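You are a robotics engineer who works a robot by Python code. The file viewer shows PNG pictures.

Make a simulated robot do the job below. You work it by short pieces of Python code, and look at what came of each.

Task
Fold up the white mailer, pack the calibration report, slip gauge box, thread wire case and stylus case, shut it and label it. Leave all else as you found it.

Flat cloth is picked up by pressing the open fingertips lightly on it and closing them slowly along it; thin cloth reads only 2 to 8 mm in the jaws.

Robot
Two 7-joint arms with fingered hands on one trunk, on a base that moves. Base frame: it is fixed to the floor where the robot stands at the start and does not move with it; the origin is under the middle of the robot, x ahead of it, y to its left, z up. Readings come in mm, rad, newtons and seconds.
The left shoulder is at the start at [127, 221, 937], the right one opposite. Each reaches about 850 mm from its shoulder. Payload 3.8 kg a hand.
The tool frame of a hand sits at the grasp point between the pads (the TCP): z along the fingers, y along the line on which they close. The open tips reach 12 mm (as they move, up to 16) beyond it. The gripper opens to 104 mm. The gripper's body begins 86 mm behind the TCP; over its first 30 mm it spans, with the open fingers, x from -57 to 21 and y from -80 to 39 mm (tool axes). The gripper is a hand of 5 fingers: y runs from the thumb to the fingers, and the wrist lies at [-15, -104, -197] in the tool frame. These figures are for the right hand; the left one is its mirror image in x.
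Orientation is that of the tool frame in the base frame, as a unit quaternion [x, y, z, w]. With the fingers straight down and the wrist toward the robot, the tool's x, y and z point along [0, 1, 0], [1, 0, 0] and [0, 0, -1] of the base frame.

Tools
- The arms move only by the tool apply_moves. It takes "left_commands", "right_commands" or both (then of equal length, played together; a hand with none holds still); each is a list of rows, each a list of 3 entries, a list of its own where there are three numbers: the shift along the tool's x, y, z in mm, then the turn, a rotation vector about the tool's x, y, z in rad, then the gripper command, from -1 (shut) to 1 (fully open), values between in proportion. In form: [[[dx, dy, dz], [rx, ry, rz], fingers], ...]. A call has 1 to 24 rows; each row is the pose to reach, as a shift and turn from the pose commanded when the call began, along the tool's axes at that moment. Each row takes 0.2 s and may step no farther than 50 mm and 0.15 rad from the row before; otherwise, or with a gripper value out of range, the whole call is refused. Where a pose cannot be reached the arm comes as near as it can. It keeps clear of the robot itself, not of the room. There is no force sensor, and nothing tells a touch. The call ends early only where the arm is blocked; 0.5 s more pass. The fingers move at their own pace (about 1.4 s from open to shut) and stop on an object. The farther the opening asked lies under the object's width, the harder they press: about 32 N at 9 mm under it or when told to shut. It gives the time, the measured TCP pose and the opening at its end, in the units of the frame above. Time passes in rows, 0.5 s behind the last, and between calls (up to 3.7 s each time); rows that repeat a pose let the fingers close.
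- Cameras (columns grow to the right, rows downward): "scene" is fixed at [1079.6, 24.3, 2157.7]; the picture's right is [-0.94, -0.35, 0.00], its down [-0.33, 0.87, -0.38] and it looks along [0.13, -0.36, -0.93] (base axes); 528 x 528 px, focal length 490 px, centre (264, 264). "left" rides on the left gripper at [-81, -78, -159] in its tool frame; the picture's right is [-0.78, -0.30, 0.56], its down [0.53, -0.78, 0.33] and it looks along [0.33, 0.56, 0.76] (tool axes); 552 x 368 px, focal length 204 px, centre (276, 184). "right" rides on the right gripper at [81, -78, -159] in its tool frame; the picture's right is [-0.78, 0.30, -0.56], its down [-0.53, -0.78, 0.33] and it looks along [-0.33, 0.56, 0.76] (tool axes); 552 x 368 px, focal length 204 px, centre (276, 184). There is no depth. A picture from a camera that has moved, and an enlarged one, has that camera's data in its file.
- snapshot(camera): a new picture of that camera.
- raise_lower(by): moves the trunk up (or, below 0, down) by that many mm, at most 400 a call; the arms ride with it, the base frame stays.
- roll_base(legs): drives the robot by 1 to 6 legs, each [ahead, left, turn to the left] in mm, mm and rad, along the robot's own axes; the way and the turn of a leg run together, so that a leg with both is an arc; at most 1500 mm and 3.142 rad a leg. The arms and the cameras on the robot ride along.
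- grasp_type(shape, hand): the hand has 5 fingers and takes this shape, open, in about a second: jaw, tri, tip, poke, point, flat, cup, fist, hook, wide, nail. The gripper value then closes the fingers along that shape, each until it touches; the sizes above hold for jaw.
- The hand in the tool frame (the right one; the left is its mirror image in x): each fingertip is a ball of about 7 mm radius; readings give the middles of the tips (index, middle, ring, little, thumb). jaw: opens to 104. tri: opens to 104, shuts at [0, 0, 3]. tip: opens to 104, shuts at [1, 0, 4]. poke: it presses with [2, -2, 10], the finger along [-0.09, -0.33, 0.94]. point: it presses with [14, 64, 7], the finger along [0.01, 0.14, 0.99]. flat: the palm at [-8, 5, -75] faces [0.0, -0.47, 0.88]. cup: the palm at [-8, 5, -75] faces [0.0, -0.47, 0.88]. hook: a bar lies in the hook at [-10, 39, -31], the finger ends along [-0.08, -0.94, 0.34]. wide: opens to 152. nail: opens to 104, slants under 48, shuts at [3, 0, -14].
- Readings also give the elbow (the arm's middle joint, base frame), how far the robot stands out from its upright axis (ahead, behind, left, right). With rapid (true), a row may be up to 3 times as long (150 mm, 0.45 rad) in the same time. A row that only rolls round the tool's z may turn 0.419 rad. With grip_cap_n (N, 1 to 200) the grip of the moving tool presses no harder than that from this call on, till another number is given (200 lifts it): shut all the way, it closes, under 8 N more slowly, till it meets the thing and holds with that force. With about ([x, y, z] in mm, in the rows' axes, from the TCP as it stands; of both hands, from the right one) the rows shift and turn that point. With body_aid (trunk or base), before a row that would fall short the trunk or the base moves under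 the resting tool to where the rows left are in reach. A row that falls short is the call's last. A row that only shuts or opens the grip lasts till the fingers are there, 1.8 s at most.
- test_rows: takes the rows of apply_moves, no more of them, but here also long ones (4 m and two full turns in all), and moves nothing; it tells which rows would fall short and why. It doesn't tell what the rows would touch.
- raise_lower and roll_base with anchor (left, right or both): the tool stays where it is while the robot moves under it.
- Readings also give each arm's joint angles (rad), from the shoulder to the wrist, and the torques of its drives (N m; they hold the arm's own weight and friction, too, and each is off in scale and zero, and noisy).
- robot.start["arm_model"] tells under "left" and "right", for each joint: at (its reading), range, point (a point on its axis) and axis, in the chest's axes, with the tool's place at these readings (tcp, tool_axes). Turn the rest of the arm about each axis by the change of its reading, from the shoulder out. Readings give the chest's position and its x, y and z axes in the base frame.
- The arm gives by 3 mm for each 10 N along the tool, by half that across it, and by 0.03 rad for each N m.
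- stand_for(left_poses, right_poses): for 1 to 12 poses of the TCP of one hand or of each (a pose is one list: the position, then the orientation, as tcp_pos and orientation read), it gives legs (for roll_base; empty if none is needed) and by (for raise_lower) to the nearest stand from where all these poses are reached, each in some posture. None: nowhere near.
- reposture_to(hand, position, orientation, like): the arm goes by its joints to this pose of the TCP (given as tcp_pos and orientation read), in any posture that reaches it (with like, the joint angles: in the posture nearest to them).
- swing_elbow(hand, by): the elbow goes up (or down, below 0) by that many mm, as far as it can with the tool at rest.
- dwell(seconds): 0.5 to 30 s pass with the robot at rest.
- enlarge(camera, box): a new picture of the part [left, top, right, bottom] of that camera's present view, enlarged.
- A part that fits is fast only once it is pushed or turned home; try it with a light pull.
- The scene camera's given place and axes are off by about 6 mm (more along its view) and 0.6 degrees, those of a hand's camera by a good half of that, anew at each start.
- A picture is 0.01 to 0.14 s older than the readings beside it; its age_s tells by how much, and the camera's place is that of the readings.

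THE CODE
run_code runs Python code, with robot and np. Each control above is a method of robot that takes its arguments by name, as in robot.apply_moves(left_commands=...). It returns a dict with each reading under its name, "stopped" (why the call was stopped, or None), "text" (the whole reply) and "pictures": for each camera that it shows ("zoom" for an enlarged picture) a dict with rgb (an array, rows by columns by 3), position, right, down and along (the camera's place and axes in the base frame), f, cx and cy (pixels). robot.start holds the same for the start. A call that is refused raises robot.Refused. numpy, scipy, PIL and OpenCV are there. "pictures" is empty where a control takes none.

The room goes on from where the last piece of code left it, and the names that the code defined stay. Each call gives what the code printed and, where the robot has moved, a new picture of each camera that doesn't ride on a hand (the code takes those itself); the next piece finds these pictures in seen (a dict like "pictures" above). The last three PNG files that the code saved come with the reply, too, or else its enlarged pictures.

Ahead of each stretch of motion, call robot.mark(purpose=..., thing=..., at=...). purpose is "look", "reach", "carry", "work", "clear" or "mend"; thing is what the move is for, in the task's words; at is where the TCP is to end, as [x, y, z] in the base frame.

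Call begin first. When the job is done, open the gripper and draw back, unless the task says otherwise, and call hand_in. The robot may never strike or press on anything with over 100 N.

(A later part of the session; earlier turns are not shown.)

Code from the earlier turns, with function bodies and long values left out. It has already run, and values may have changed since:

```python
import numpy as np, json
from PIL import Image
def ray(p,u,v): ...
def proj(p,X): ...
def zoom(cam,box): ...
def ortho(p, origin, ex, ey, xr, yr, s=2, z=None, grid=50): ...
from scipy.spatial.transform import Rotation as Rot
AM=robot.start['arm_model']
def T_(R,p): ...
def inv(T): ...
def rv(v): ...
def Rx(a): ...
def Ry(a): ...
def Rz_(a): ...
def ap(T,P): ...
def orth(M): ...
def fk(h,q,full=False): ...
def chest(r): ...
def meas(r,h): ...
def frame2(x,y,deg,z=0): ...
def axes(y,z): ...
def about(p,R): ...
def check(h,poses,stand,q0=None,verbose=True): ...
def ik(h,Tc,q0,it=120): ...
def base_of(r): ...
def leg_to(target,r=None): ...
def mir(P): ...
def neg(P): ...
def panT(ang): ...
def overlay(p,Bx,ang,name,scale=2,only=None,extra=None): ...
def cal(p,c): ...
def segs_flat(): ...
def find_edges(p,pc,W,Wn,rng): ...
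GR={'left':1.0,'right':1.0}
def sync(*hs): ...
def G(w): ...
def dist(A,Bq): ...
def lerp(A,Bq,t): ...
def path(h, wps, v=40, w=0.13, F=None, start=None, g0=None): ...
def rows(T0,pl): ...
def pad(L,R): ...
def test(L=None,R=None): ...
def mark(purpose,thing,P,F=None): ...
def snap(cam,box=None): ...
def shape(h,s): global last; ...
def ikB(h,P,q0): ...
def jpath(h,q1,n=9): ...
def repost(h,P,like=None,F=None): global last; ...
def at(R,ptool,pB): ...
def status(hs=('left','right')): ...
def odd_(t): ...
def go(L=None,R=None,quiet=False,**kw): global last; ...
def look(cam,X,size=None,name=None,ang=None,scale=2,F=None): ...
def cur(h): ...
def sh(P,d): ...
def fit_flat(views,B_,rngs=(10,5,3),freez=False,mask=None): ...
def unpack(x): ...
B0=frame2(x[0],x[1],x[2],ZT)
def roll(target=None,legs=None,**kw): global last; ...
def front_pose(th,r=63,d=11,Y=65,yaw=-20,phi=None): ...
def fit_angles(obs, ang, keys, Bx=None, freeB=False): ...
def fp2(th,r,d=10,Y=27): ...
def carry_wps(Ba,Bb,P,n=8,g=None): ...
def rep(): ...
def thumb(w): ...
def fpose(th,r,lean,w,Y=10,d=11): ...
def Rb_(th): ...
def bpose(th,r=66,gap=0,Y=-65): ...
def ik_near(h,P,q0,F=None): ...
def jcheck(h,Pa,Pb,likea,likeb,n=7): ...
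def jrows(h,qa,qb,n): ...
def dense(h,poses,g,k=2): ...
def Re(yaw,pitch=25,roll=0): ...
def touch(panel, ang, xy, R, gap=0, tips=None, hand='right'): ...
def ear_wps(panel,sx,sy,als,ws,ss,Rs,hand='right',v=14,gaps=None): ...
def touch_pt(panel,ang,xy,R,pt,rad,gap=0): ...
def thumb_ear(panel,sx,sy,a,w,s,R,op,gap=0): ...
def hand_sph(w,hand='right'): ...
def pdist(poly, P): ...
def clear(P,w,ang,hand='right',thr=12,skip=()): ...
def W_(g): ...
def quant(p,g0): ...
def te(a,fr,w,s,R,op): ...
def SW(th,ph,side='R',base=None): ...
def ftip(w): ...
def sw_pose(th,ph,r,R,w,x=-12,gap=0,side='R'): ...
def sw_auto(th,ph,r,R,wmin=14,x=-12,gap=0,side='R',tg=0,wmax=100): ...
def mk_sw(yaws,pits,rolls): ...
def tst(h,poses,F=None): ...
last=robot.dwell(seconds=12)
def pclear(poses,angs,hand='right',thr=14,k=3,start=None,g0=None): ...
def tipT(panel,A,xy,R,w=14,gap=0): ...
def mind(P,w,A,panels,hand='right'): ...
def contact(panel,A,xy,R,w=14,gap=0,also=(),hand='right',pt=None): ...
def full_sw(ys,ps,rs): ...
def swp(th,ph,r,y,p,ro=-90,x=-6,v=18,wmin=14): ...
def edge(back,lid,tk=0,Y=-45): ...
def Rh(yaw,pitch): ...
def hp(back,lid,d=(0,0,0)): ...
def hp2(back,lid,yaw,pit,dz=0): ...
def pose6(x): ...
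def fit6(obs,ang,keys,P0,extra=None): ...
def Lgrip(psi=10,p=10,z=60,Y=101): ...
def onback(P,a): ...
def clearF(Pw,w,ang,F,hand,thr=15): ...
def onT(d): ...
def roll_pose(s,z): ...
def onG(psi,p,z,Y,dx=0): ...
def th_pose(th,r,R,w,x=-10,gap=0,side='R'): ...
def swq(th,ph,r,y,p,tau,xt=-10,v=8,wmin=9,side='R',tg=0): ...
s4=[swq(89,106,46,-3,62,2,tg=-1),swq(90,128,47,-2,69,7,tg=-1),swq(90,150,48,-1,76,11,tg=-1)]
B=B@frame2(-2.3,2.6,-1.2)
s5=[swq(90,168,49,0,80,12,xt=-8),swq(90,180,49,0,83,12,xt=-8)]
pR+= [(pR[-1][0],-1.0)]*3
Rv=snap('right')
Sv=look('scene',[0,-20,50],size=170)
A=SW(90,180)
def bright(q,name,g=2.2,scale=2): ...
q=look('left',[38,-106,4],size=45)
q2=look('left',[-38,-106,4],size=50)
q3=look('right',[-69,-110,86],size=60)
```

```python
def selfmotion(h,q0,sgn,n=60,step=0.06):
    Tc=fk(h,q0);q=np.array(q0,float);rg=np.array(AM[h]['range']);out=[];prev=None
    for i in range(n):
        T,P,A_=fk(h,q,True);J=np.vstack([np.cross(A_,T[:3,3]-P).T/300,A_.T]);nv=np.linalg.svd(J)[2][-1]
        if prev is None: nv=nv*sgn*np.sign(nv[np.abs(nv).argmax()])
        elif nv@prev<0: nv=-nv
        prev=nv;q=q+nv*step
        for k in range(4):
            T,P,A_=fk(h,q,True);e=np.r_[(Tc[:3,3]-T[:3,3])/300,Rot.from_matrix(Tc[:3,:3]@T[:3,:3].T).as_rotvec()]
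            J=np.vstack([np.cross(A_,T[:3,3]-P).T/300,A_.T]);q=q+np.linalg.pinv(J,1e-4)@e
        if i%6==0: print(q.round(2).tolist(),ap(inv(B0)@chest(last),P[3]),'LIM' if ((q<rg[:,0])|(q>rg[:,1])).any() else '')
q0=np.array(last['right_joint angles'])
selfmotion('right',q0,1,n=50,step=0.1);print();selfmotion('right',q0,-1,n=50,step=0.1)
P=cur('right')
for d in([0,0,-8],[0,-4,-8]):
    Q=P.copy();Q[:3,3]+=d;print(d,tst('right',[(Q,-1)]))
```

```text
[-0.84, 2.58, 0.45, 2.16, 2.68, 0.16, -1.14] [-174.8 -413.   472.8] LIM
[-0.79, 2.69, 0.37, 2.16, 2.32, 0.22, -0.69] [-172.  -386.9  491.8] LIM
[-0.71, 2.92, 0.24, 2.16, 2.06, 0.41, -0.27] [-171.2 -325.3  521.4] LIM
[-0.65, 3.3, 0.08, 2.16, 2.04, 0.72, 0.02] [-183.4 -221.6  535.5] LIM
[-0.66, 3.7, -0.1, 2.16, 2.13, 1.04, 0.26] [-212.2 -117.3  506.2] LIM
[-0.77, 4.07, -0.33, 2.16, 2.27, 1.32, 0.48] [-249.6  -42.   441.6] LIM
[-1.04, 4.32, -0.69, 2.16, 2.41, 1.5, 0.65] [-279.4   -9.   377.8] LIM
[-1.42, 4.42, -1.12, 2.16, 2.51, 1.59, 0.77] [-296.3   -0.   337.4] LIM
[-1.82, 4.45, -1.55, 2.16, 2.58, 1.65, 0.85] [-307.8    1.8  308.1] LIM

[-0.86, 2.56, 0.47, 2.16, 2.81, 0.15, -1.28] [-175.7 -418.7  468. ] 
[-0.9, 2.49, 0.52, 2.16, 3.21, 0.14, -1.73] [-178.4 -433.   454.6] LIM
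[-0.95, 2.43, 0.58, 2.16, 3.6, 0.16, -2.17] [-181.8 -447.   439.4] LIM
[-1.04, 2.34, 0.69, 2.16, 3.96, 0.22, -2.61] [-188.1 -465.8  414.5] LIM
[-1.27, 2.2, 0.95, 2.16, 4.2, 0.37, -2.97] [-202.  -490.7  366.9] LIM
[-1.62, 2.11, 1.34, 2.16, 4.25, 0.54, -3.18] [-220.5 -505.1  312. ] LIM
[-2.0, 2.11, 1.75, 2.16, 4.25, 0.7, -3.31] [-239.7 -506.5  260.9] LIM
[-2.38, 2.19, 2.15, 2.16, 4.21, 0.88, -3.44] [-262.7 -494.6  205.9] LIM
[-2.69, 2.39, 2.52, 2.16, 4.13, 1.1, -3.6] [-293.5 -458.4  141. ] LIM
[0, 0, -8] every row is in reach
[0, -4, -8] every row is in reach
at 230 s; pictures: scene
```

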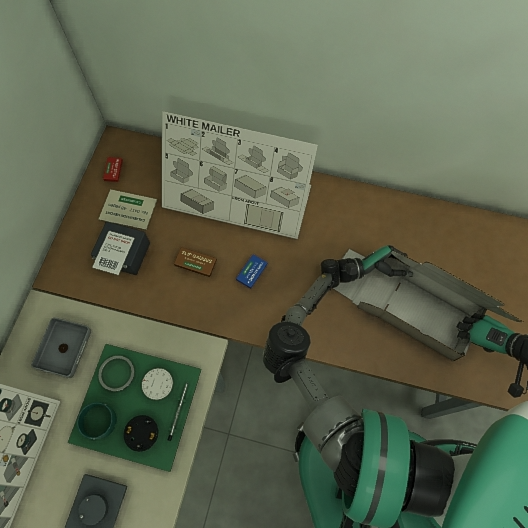

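```python
Q=cur('right').copy();Q[:3,3]+=[0,0,-9]
go(None,path('right',[(Q,-1,2.5)]));print(odd_(last['text']))
q=look('left',[38,-106,4],size=45);bright(q,'l.png')
q2=look('left',[-38,-106,4],size=50);bright(q2,'s.png')
q3=look('right',[-69,-110,86],size=60);bright(q3,'r.png')
```

```text
right tcpB [  -9.7 -109.4   37.4] lag [-0.7  0.9  9.3] rot [ 4.4 -5.7  4.4] w 15.0 q [-0.88, 2.55, 0.47, 2.15, 2.8, 0.16, -1.28] elb [ -64.3 -453.8  465.4]
   tipsB [[-14.3, -97.3, 35.2], [-0.2, -95.5, 39.0], [15.9, -96.1, 44.2], [27.5, -96.2, 60.2], [-8.4, -115.0, 36.7]] 
   tipsT [[5.0, 11.9, 2.7], [-9.6, 13.7, 2.2], [-1.1, -5.6, 0.2]] tau [6.31, 2.92, 3.73, -0.42, -0.06, 0.07, 0.03]
[]
at 231 s; pictures: scene, l.png, s.png, r.png
```

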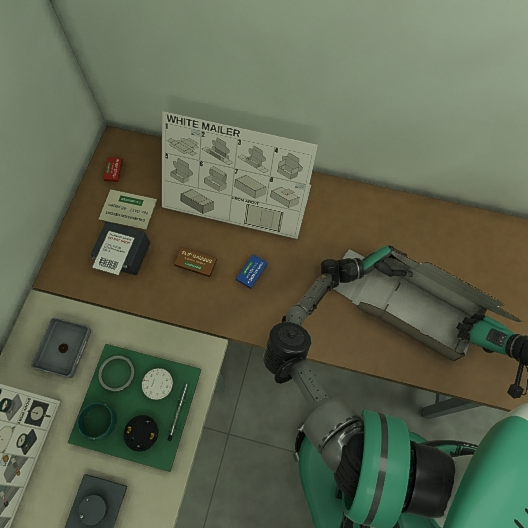

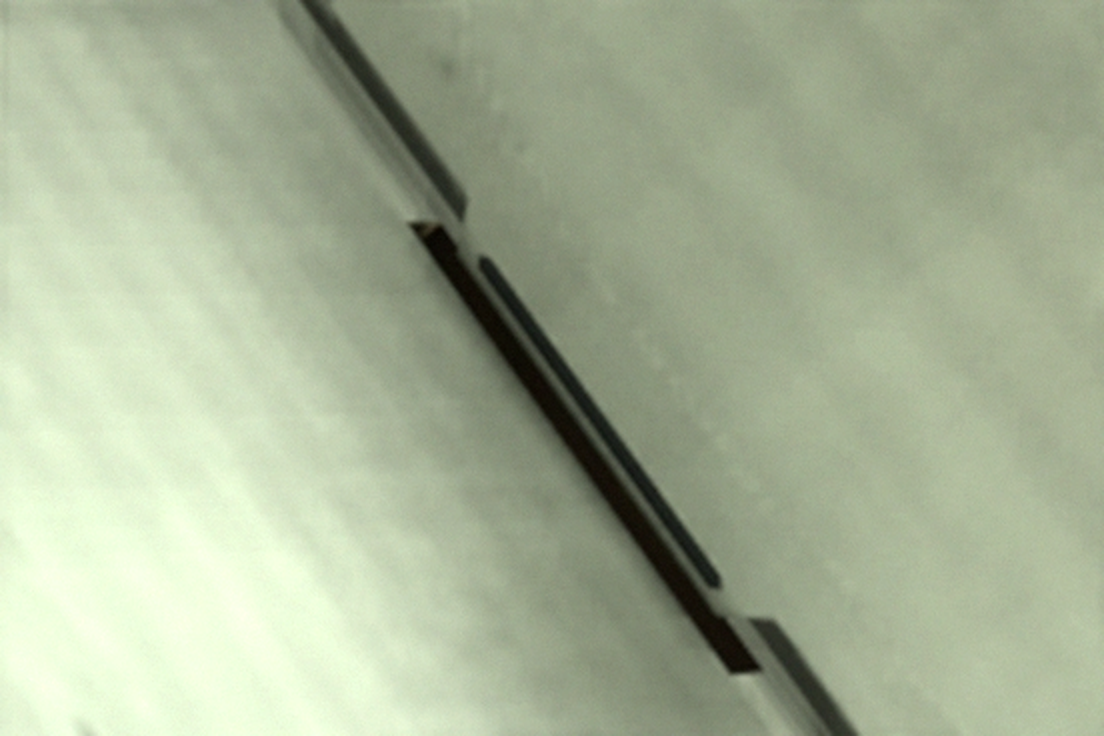

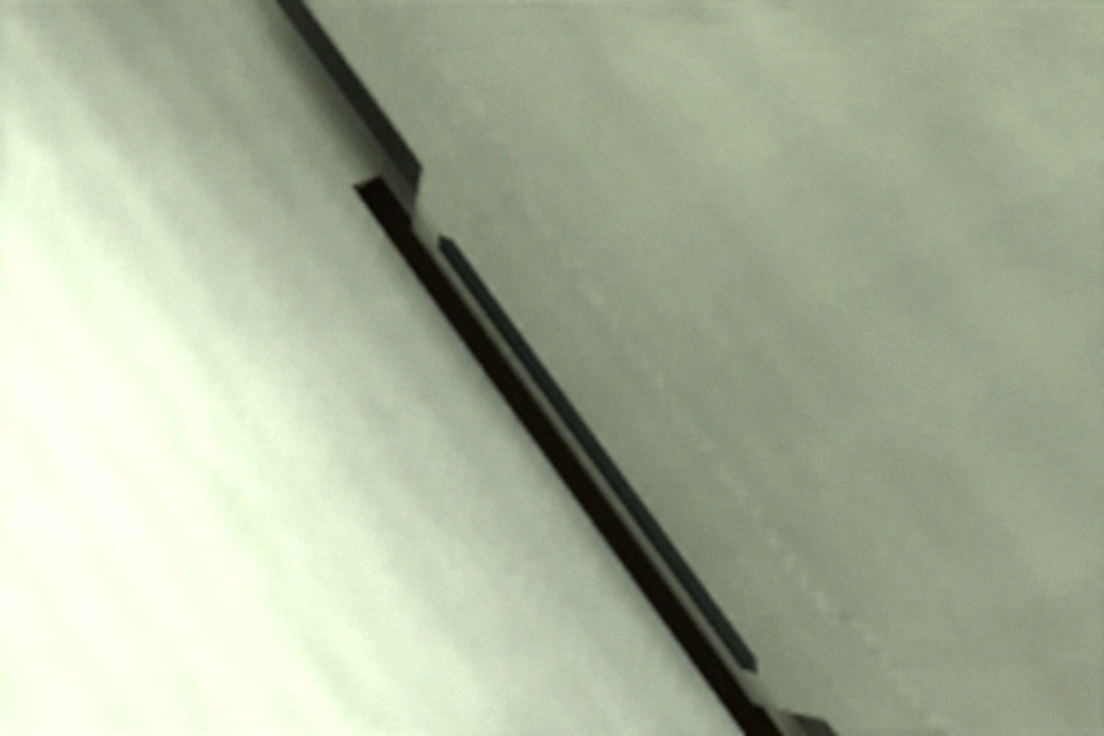

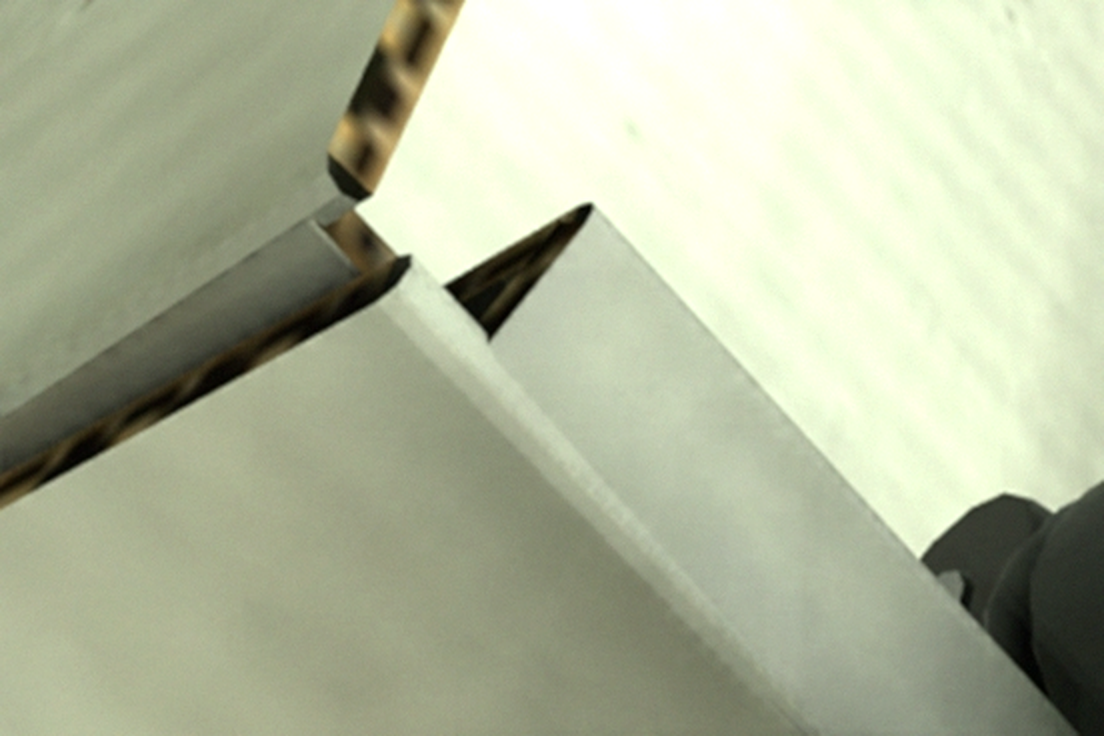

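```python
def dirimg(q,X,d): 
    u=proj(q,ap(B,[X,np.array(X)+np.array(d)]))*2;return u[1]-u[0]
X=[-69,-110,88]
print('Y',dirimg(q3,X,[0,1,0]),'Z',dirimg(q3,X,[0,0,1]),'X',dirimg(q3,X,[1,0,0]))
Jm=np.c_[dirimg(q3,X,[0,1,0]),dirimg(q3,X,[0,0,1])];print('spine edge dY,dZ',np.linalg.solve(Jm,[592-490,205-340]))
def onplane(q,u,v,axis,val):
    o,d=ray(q,u/2,v/2);o=ap(inv(B),o);d=B[:3,:3].T@d;return o+d*(val-o[axis])/d[axis]
print('spine corners',onplane(q3,490,340,0,-69),onplane(q3,592,205,0,-69),'side top',onplane(q3,408,256,0,-73.3),onplane(q3,380,302,0,-73.3),'ear top',onplane(q3,312,222,0,-75),onplane(q3,355,212,0,-75),'front top',onplane(q3,370,194,0,-75))
print('slot',[onplane(q,u,v,2,3) for u,v in((410,223),(440,222),(732,673),(760,670))])
for Y in(-104,-107): print(Y,'tab tip',onplane(q,718,612,1,Y),'wall edge',onplane(q,775,622,1,Y),onplane(q,752,620,1,Y),'bar',onplane(q,716,584,1,Y),onplane(q,484,260,1,Y))
print('Y',dirimg(q,[38,-106,4],[0,1,0]),'Z',dirimg(q,[38,-106,4],[0,0,1]),'X',dirimg(q,[38,-106,4],[1,0,0]))
```

```text
Y [  6.3 -18.1] Z [ 20.6 -10.5] X [17.7 18.5]
spine edge dY,dZ [5.6 3.2]
spine corners [ -69.  -104.7   80.6] [-69.  -98.7  84. ] side top [ -73.3 -103.9   79.9] [ -73.3 -106.2   79.2] ear top [ -75.  -100.6   74.9] [ -75.  -101.8   77.8] front top [ -75.  -101.    78.3]
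slot [array([  49.8, -103.8,    3. ]), array([  49.7, -107.9,    3. ]), array([  19.9, -103.3,    3. ]), array([  19.9, -107. ,    3. ])]
-104 tab tip [  22.9 -104.     4.3] wall edge [  20.7 -104.     7. ] [  21.5 -104.     5.8] bar [  24.1 -104.     5.3] [  45.4 -104.     5.6]
-107 tab tip [  23.5 -107.     3. ] wall edge [  21.3 -107.     5.7] [  22.1 -107.     4.5] bar [  24.7 -107.     4. ] [  46.2 -107.     4.3]
Y [-7.4  0.6] Z [11.1 -9.4] X [-10.8 -14.7]
at 231 s; pictures: none, as the robot has not moved
```

```python
Q=cur('right').copy();Q[:3,3]=[-9,-110.5,17]
print(tst('right',[(Q,-1)]))
Q0=cur('right').copy();Q0[2,3]=33
go(None,[(B@Q0,-1.0)]+path('right',[(Q,-1,4)],start=B@Q0),grip_cap_n=8);print(odd_(last['text']))
q=look('left',[38,-106,4],size=45);bright(q,'l.png')
q2=look('left',[0,-106,50],size=150);bright(q2,'s.png',1.8)
q3=look('right',[-69,-110,86],size=80);bright(q3,'r.png')
```

```text
every row is in reach
right tcpB [  -9.6 -109.4   19.3] lag [-0.6  1.1  2.3] rot [-1.2 -3.5  2.4] w 15.2 q [-0.94, 2.56, 0.48, 2.13, 2.77, 0.18, -1.28] elb [ -58.1 -450.4  453. ]
   tipsB [[-15.2, -96.4, 16.2], [0.8, -94.1, 20.4], [17.2, -97.3, 27.3], [28.2, -96.2, 41.2], [-9.5, -117.4, 17.5]] 
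   tipsT [[6.1, 12.7, 3.4], [-10.4, 15.0, 3.0], [0.3, -8.1, 0.8]] tau [9.58, 1.79, 5.19, -0.87, -0.07, 0.37, 0.03]
[]
at 233 s; pictures: scene, l.png, s.png, r.png
```

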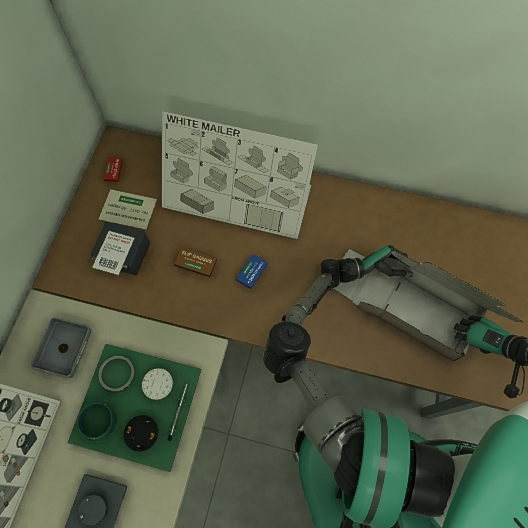

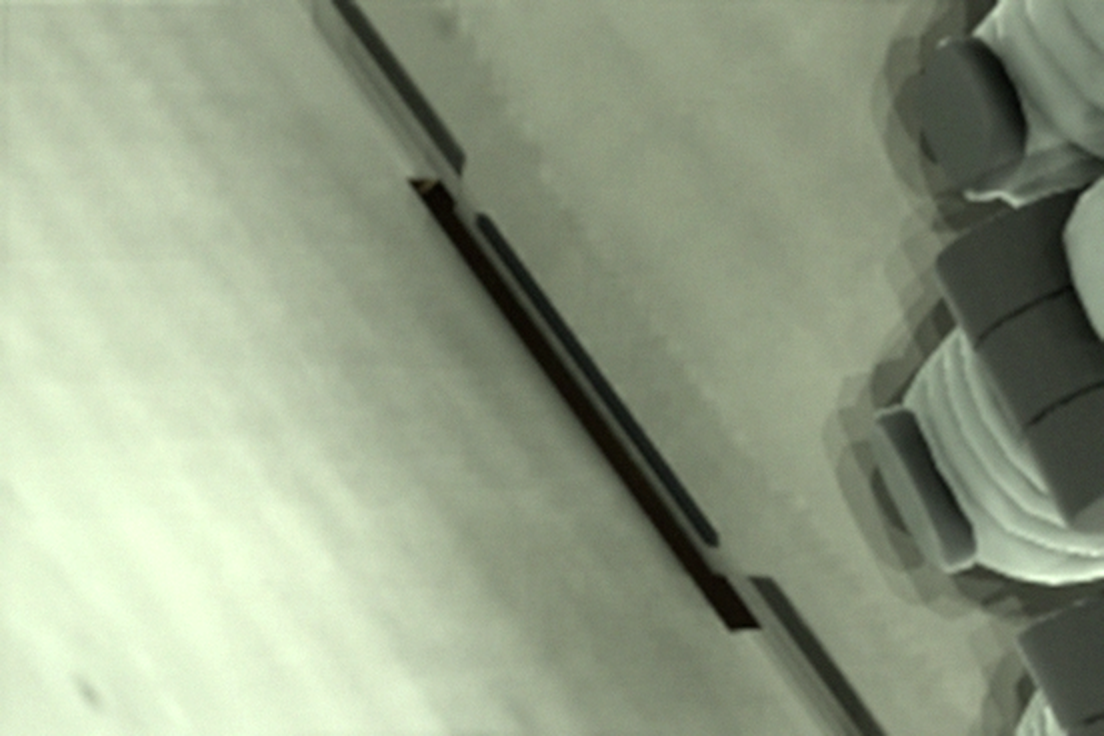

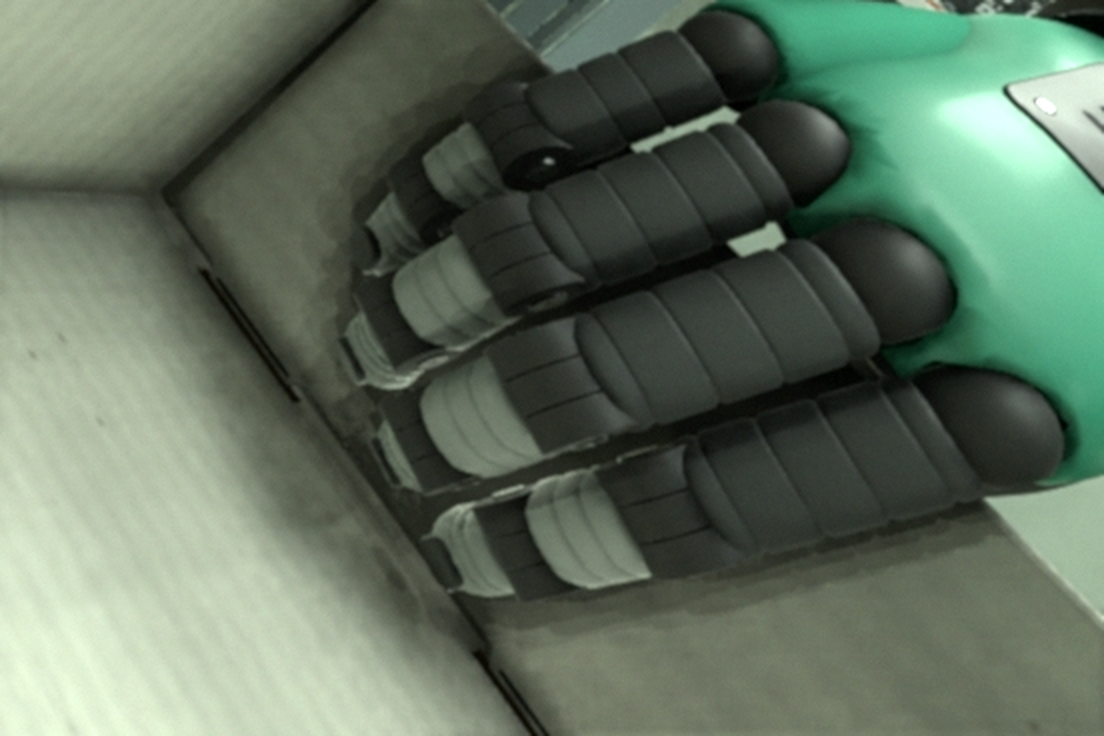

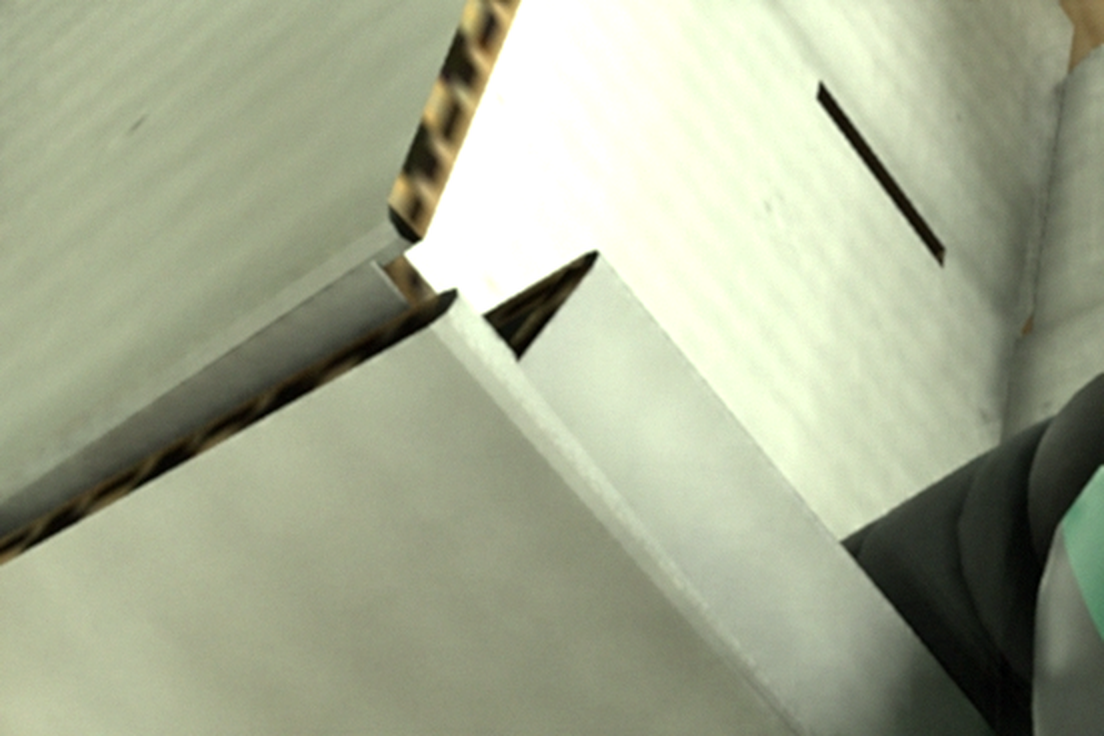

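```python
Q=cur('right')
piv=np.array([-15,-105,16.])
for ty,tx in((12,0),(20,0),(12,6),(20,6)):
    Q2=about(piv,Ry(-ty)@Rx(tx))@Q
    print(ty,tx,Q2[:3,3],ap(Q2,[[10,10,-76],[-8,5,-75],[-15,-104,-197],[81,-78,-159]]).round(0).tolist(),tst('right',[(Q2,-1)]))
print(ap(inv(B)@meas(last,'right'),[[10,10,-76],[-8,5,-75]]))
q4=look('right',[-30,-108,90],size=120);bright(q4,'r.png',1.8)
```

```text
12 0 [  -9.3 -110.5   18.2] [[-50.0, -110.0, 84.0], [-33.0, -115.0, 90.0], [-70.0, -238.0, 191.0], [-144.0, -207.0, 121.0]] every row is in reach
20 0 [  -9.7 -110.5   19. ] [[-59.0, -110.0, 79.0], [-43.0, -115.0, 87.0], [-94.0, -238.0, 182.0], [-157.0, -207.0, 102.0]] right hand would fall short: row 1 (row 1: joint 2, 5 at its end (1 is at the shoulder); short by 3.0 mm and 0.122 rad; another posture of the arm reaches the last pose; with body_aid the robot looks for a place from which the rows are in reach)
12 6 [  -9.2 -110.6   17.7] [[-49.0, -118.0, 83.0], [-32.0, -123.0, 89.0], [-67.0, -256.0, 177.0], [-141.0, -220.0, 110.0]] every row is in reach
20 6 [  -9.5 -110.6   18.4] [[-58.0, -118.0, 78.0], [-42.0, -123.0, 86.0], [-89.0, -256.0, 168.0], [-153.0, -220.0, 91.0]] every row is in reach
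[[ -35.5 -108.7   92.1]
 [ -17.6 -113.5   94.4]]
at 233 s; pictures: scene, r.png
```

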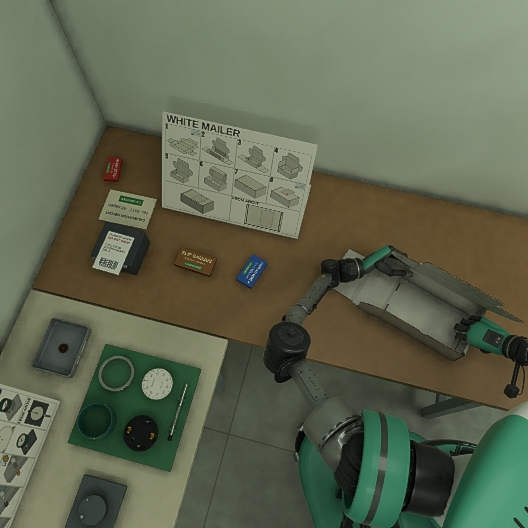

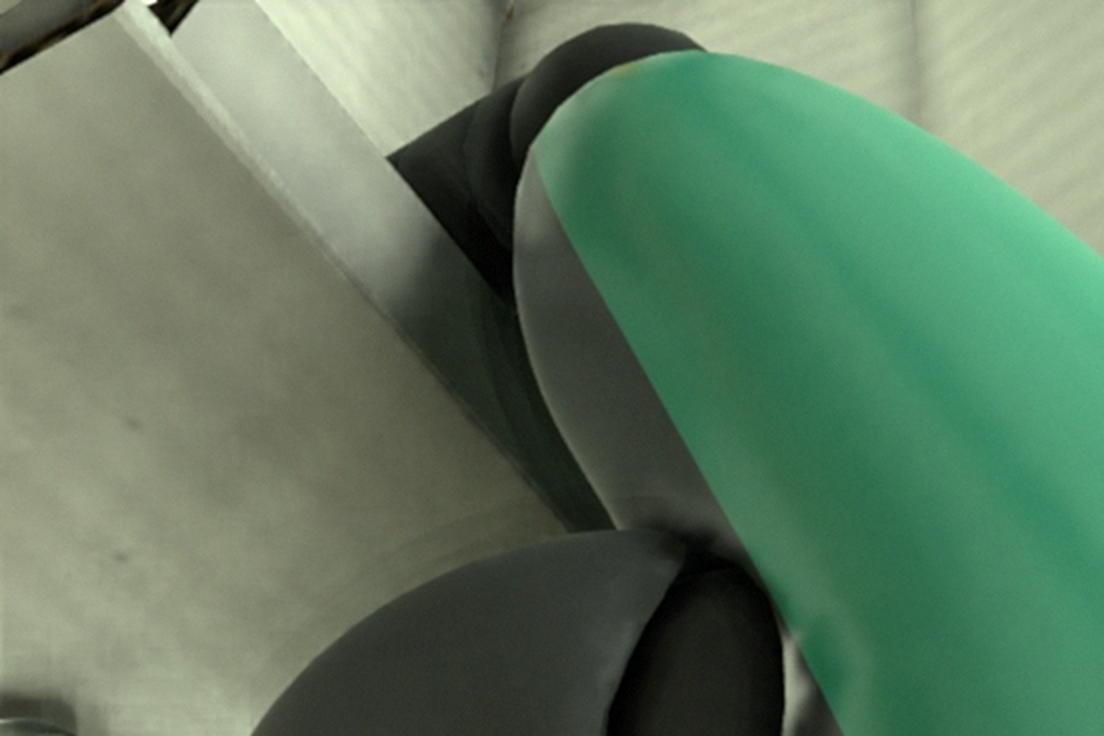

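```python
Q2=about(piv,Ry(-12)@Rx(3))@Q
go(None,path('right',[(Q2,-1,4)],w=0.04));print(odd_(last['text']))
q=look('left',[38,-106,4],size=45);bright(q,'l.png')
q2=look('left',[-38,-106,4],size=50);bright(q2,'s.png')
q3=look('right',[-55,-110,86],size=100);bright(q3,'r.png')
```

```text
right tcpB [  -9.5 -107.5   21.5] lag [-0.2  3.1  3.6] rot [-4.6 17.8 -6.8] w 14.8 q [-0.94, 2.56, 0.44, 2.23, 2.75, 0.45, -1.4] elb [ -55.1 -450.   446.2]
   tipsB [[-14.5, -94.3, 18.0], [0.4, -92.4, 25.2], [15.3, -96.0, 35.0], [23.5, -95.7, 50.7], [-9.8, -114.7, 19.5]] 
   tipsT [[6.1, 12.7, 3.4], [-10.4, 15.0, 3.0], [0.9, -7.4, 0.5]] tau [9.29, 2.14, 4.02, -0.11, -0.34, 0.11, -0.27]
[]
at 235 s; pictures: scene, l.png, s.png, r.png
```

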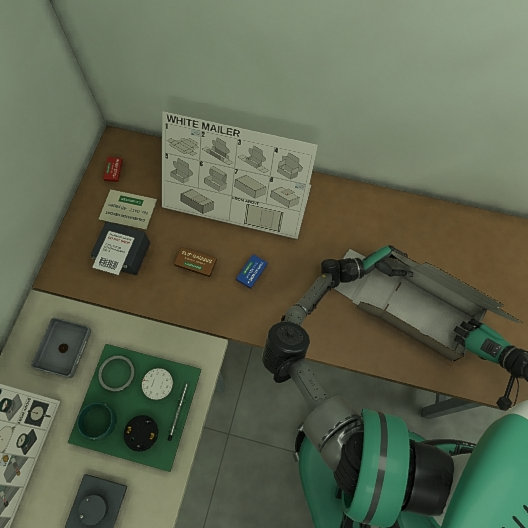

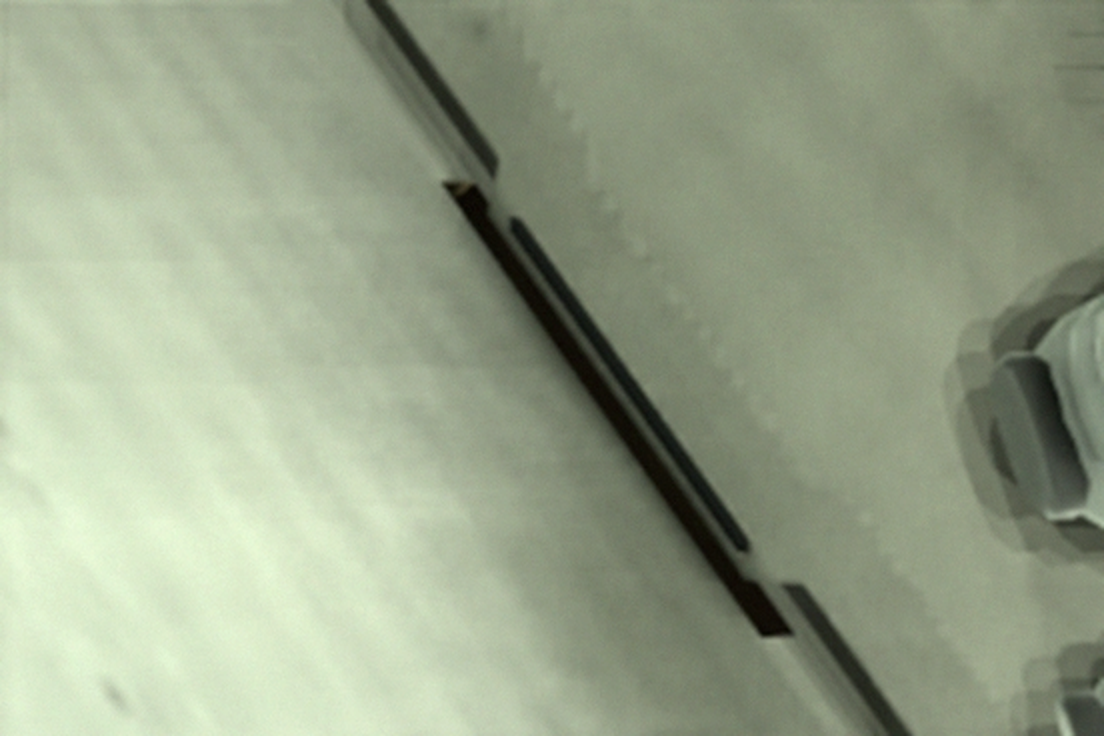

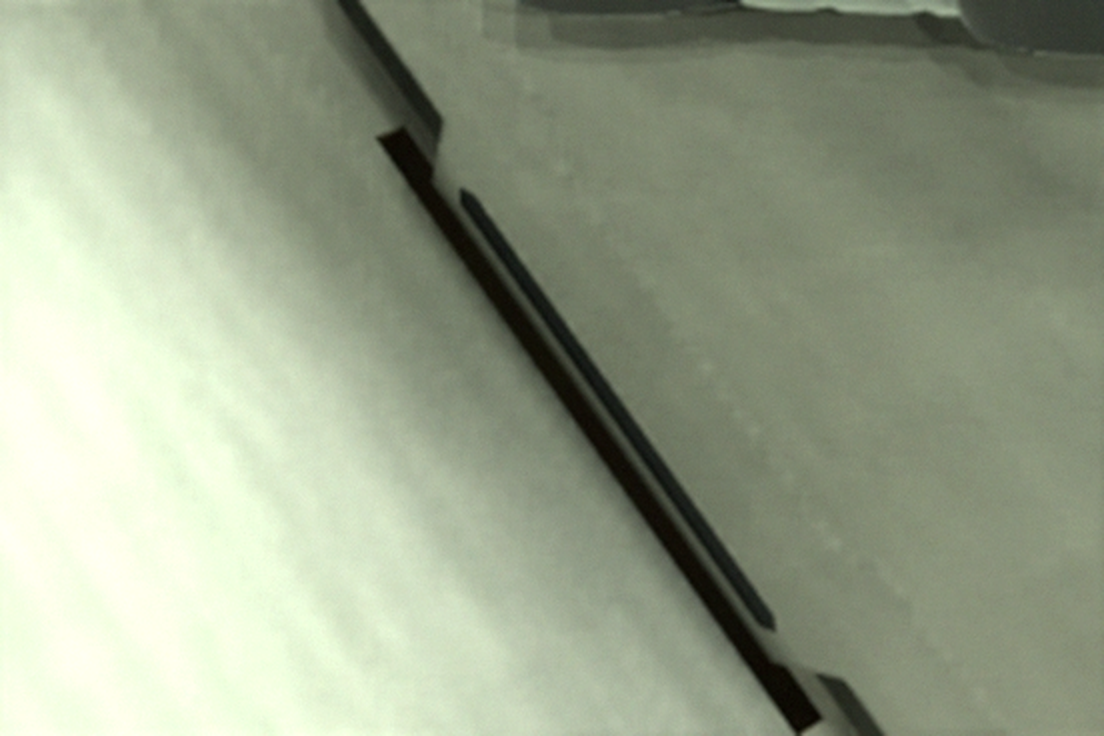

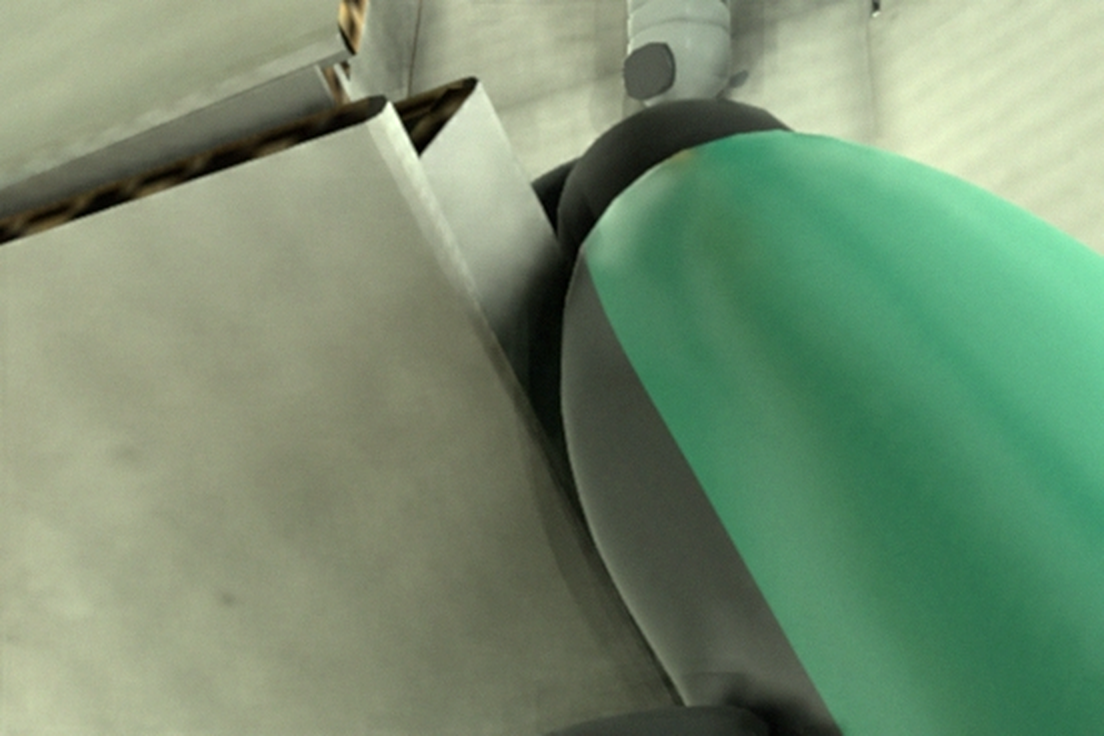

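```python
Q3=Q2.copy();Q3[:3,3]+=[0,-1,-7]
print(tst('right',[(Q3,-1)]))
go(None,path('right',[(Q3,-1,2.5)]));print(odd_(last['text']))
q=look('left',[38,-106,4],size=45);bright(q,'l.png')
q2=look('left',[55,-106,60],size=90);bright(q2,'s.png')
q3=look('right',[-55,-110,86],size=100);bright(q3,'r.png')
```

```text
every row is in reach
right tcpB [ -10.5 -108.1   20.2] lag [-1.3  3.5  9.3] rot [-0.1 19.9 -8.5] w 15.7 q [-0.95, 2.56, 0.45, 2.22, 2.74, 0.44, -1.4] elb [ -55.6 -451.3  447.1]
   tipsB [[-15.4, -94.9, 16.9], [-0.5, -93.0, 24.0], [14.3, -96.7, 33.7], [23.8, -97.0, 50.4], [-9.5, -116.9, 16.6]] 
   tipsT [[6.0, 12.7, 3.3], [-10.4, 15.0, 3.0], [0.3, -9.3, 2.2]] tau [3.88, 2.51, -0.36, 1.52, -0.07, -1.02, -0.55]
[]
at 236 s; pictures: scene, l.png, s.png, r.png
```

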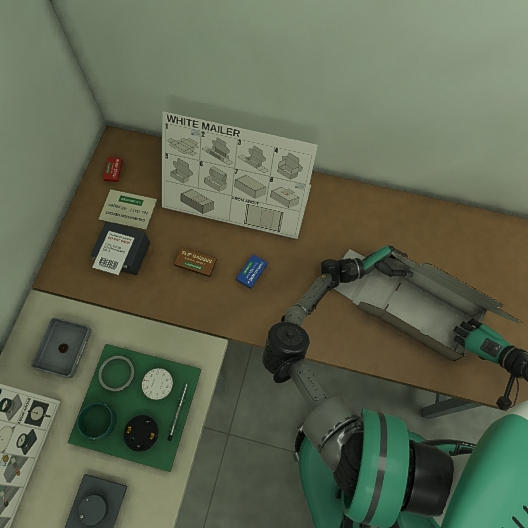

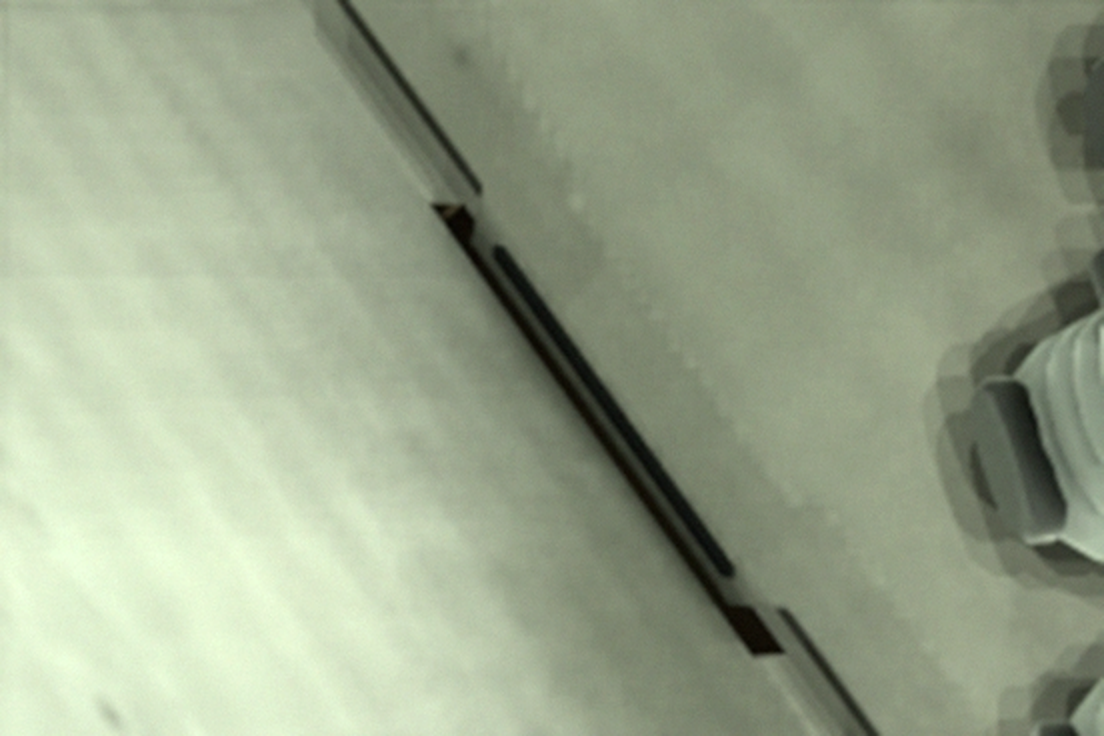

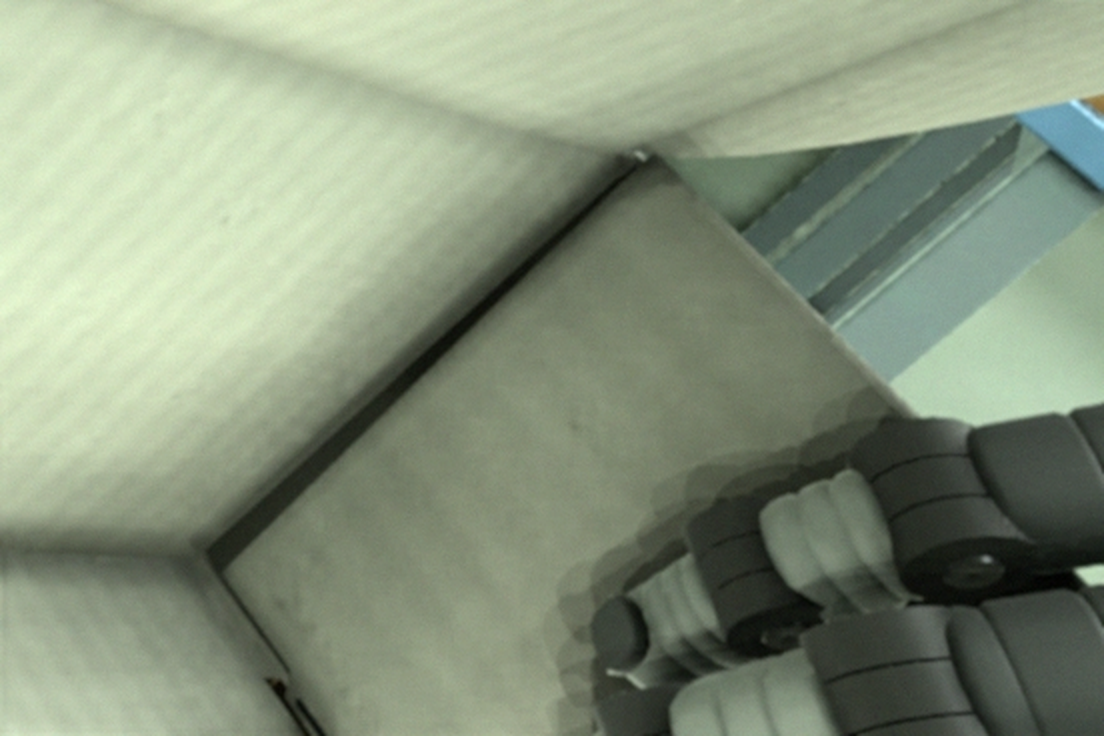

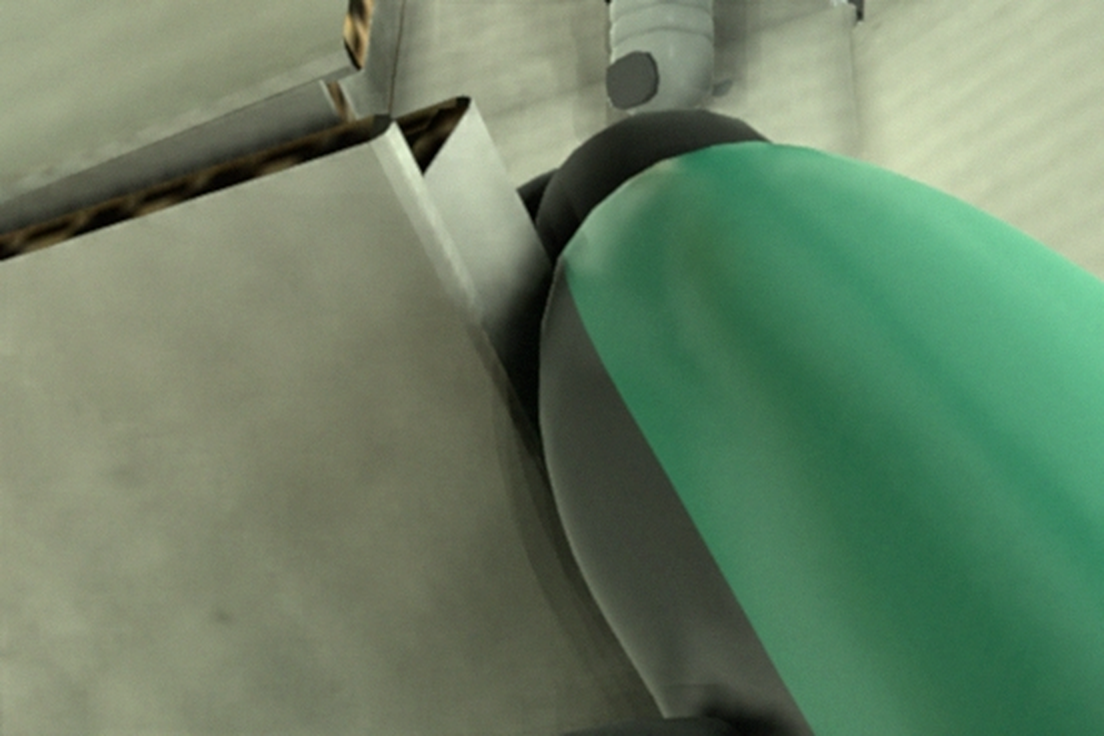

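```python
Q4=Q3.copy();Q4[:3,3]+=[0,-0.5,-6]
print(tst('right',[(Q4,-1)]))
go(None,path('right',[(Q4,-1,2.5)]));print(odd_(last['text']))
q=look('left',[38,-106,4],size=45);bright(q,'l.png')
q2=look('left',[-38,-106,4],size=50);bright(q2,'s.png')
q3=look('right',[-55,-110,86],size=100);bright(q3,'r.png')
```

```text
every row is in reach
right tcpB [  -9.1 -108.7   18.3] lag [ 0.2  3.3 13.4] rot [ 5.1 23.2 -7.1] w 15.1 q [-0.96, 2.56, 0.45, 2.22, 2.73, 0.44, -1.39] elb [ -56.2 -450.8  441.9]
   tipsB [[-14.0, -95.5, 15.1], [0.9, -93.6, 22.1], [16.3, -97.1, 31.5], [24.6, -97.6, 47.1], [-8.1, -117.5, 14.6]] 
   tipsT [[6.0, 12.7, 3.3], [-10.4, 15.0, 3.0], [0.3, -9.3, 2.2]] tau [1.63, 3.35, -3.46, 1.64, 0.27, -1.93, -0.64]
[]
at 237 s; pictures: scene, l.png, s.png, r.png
```

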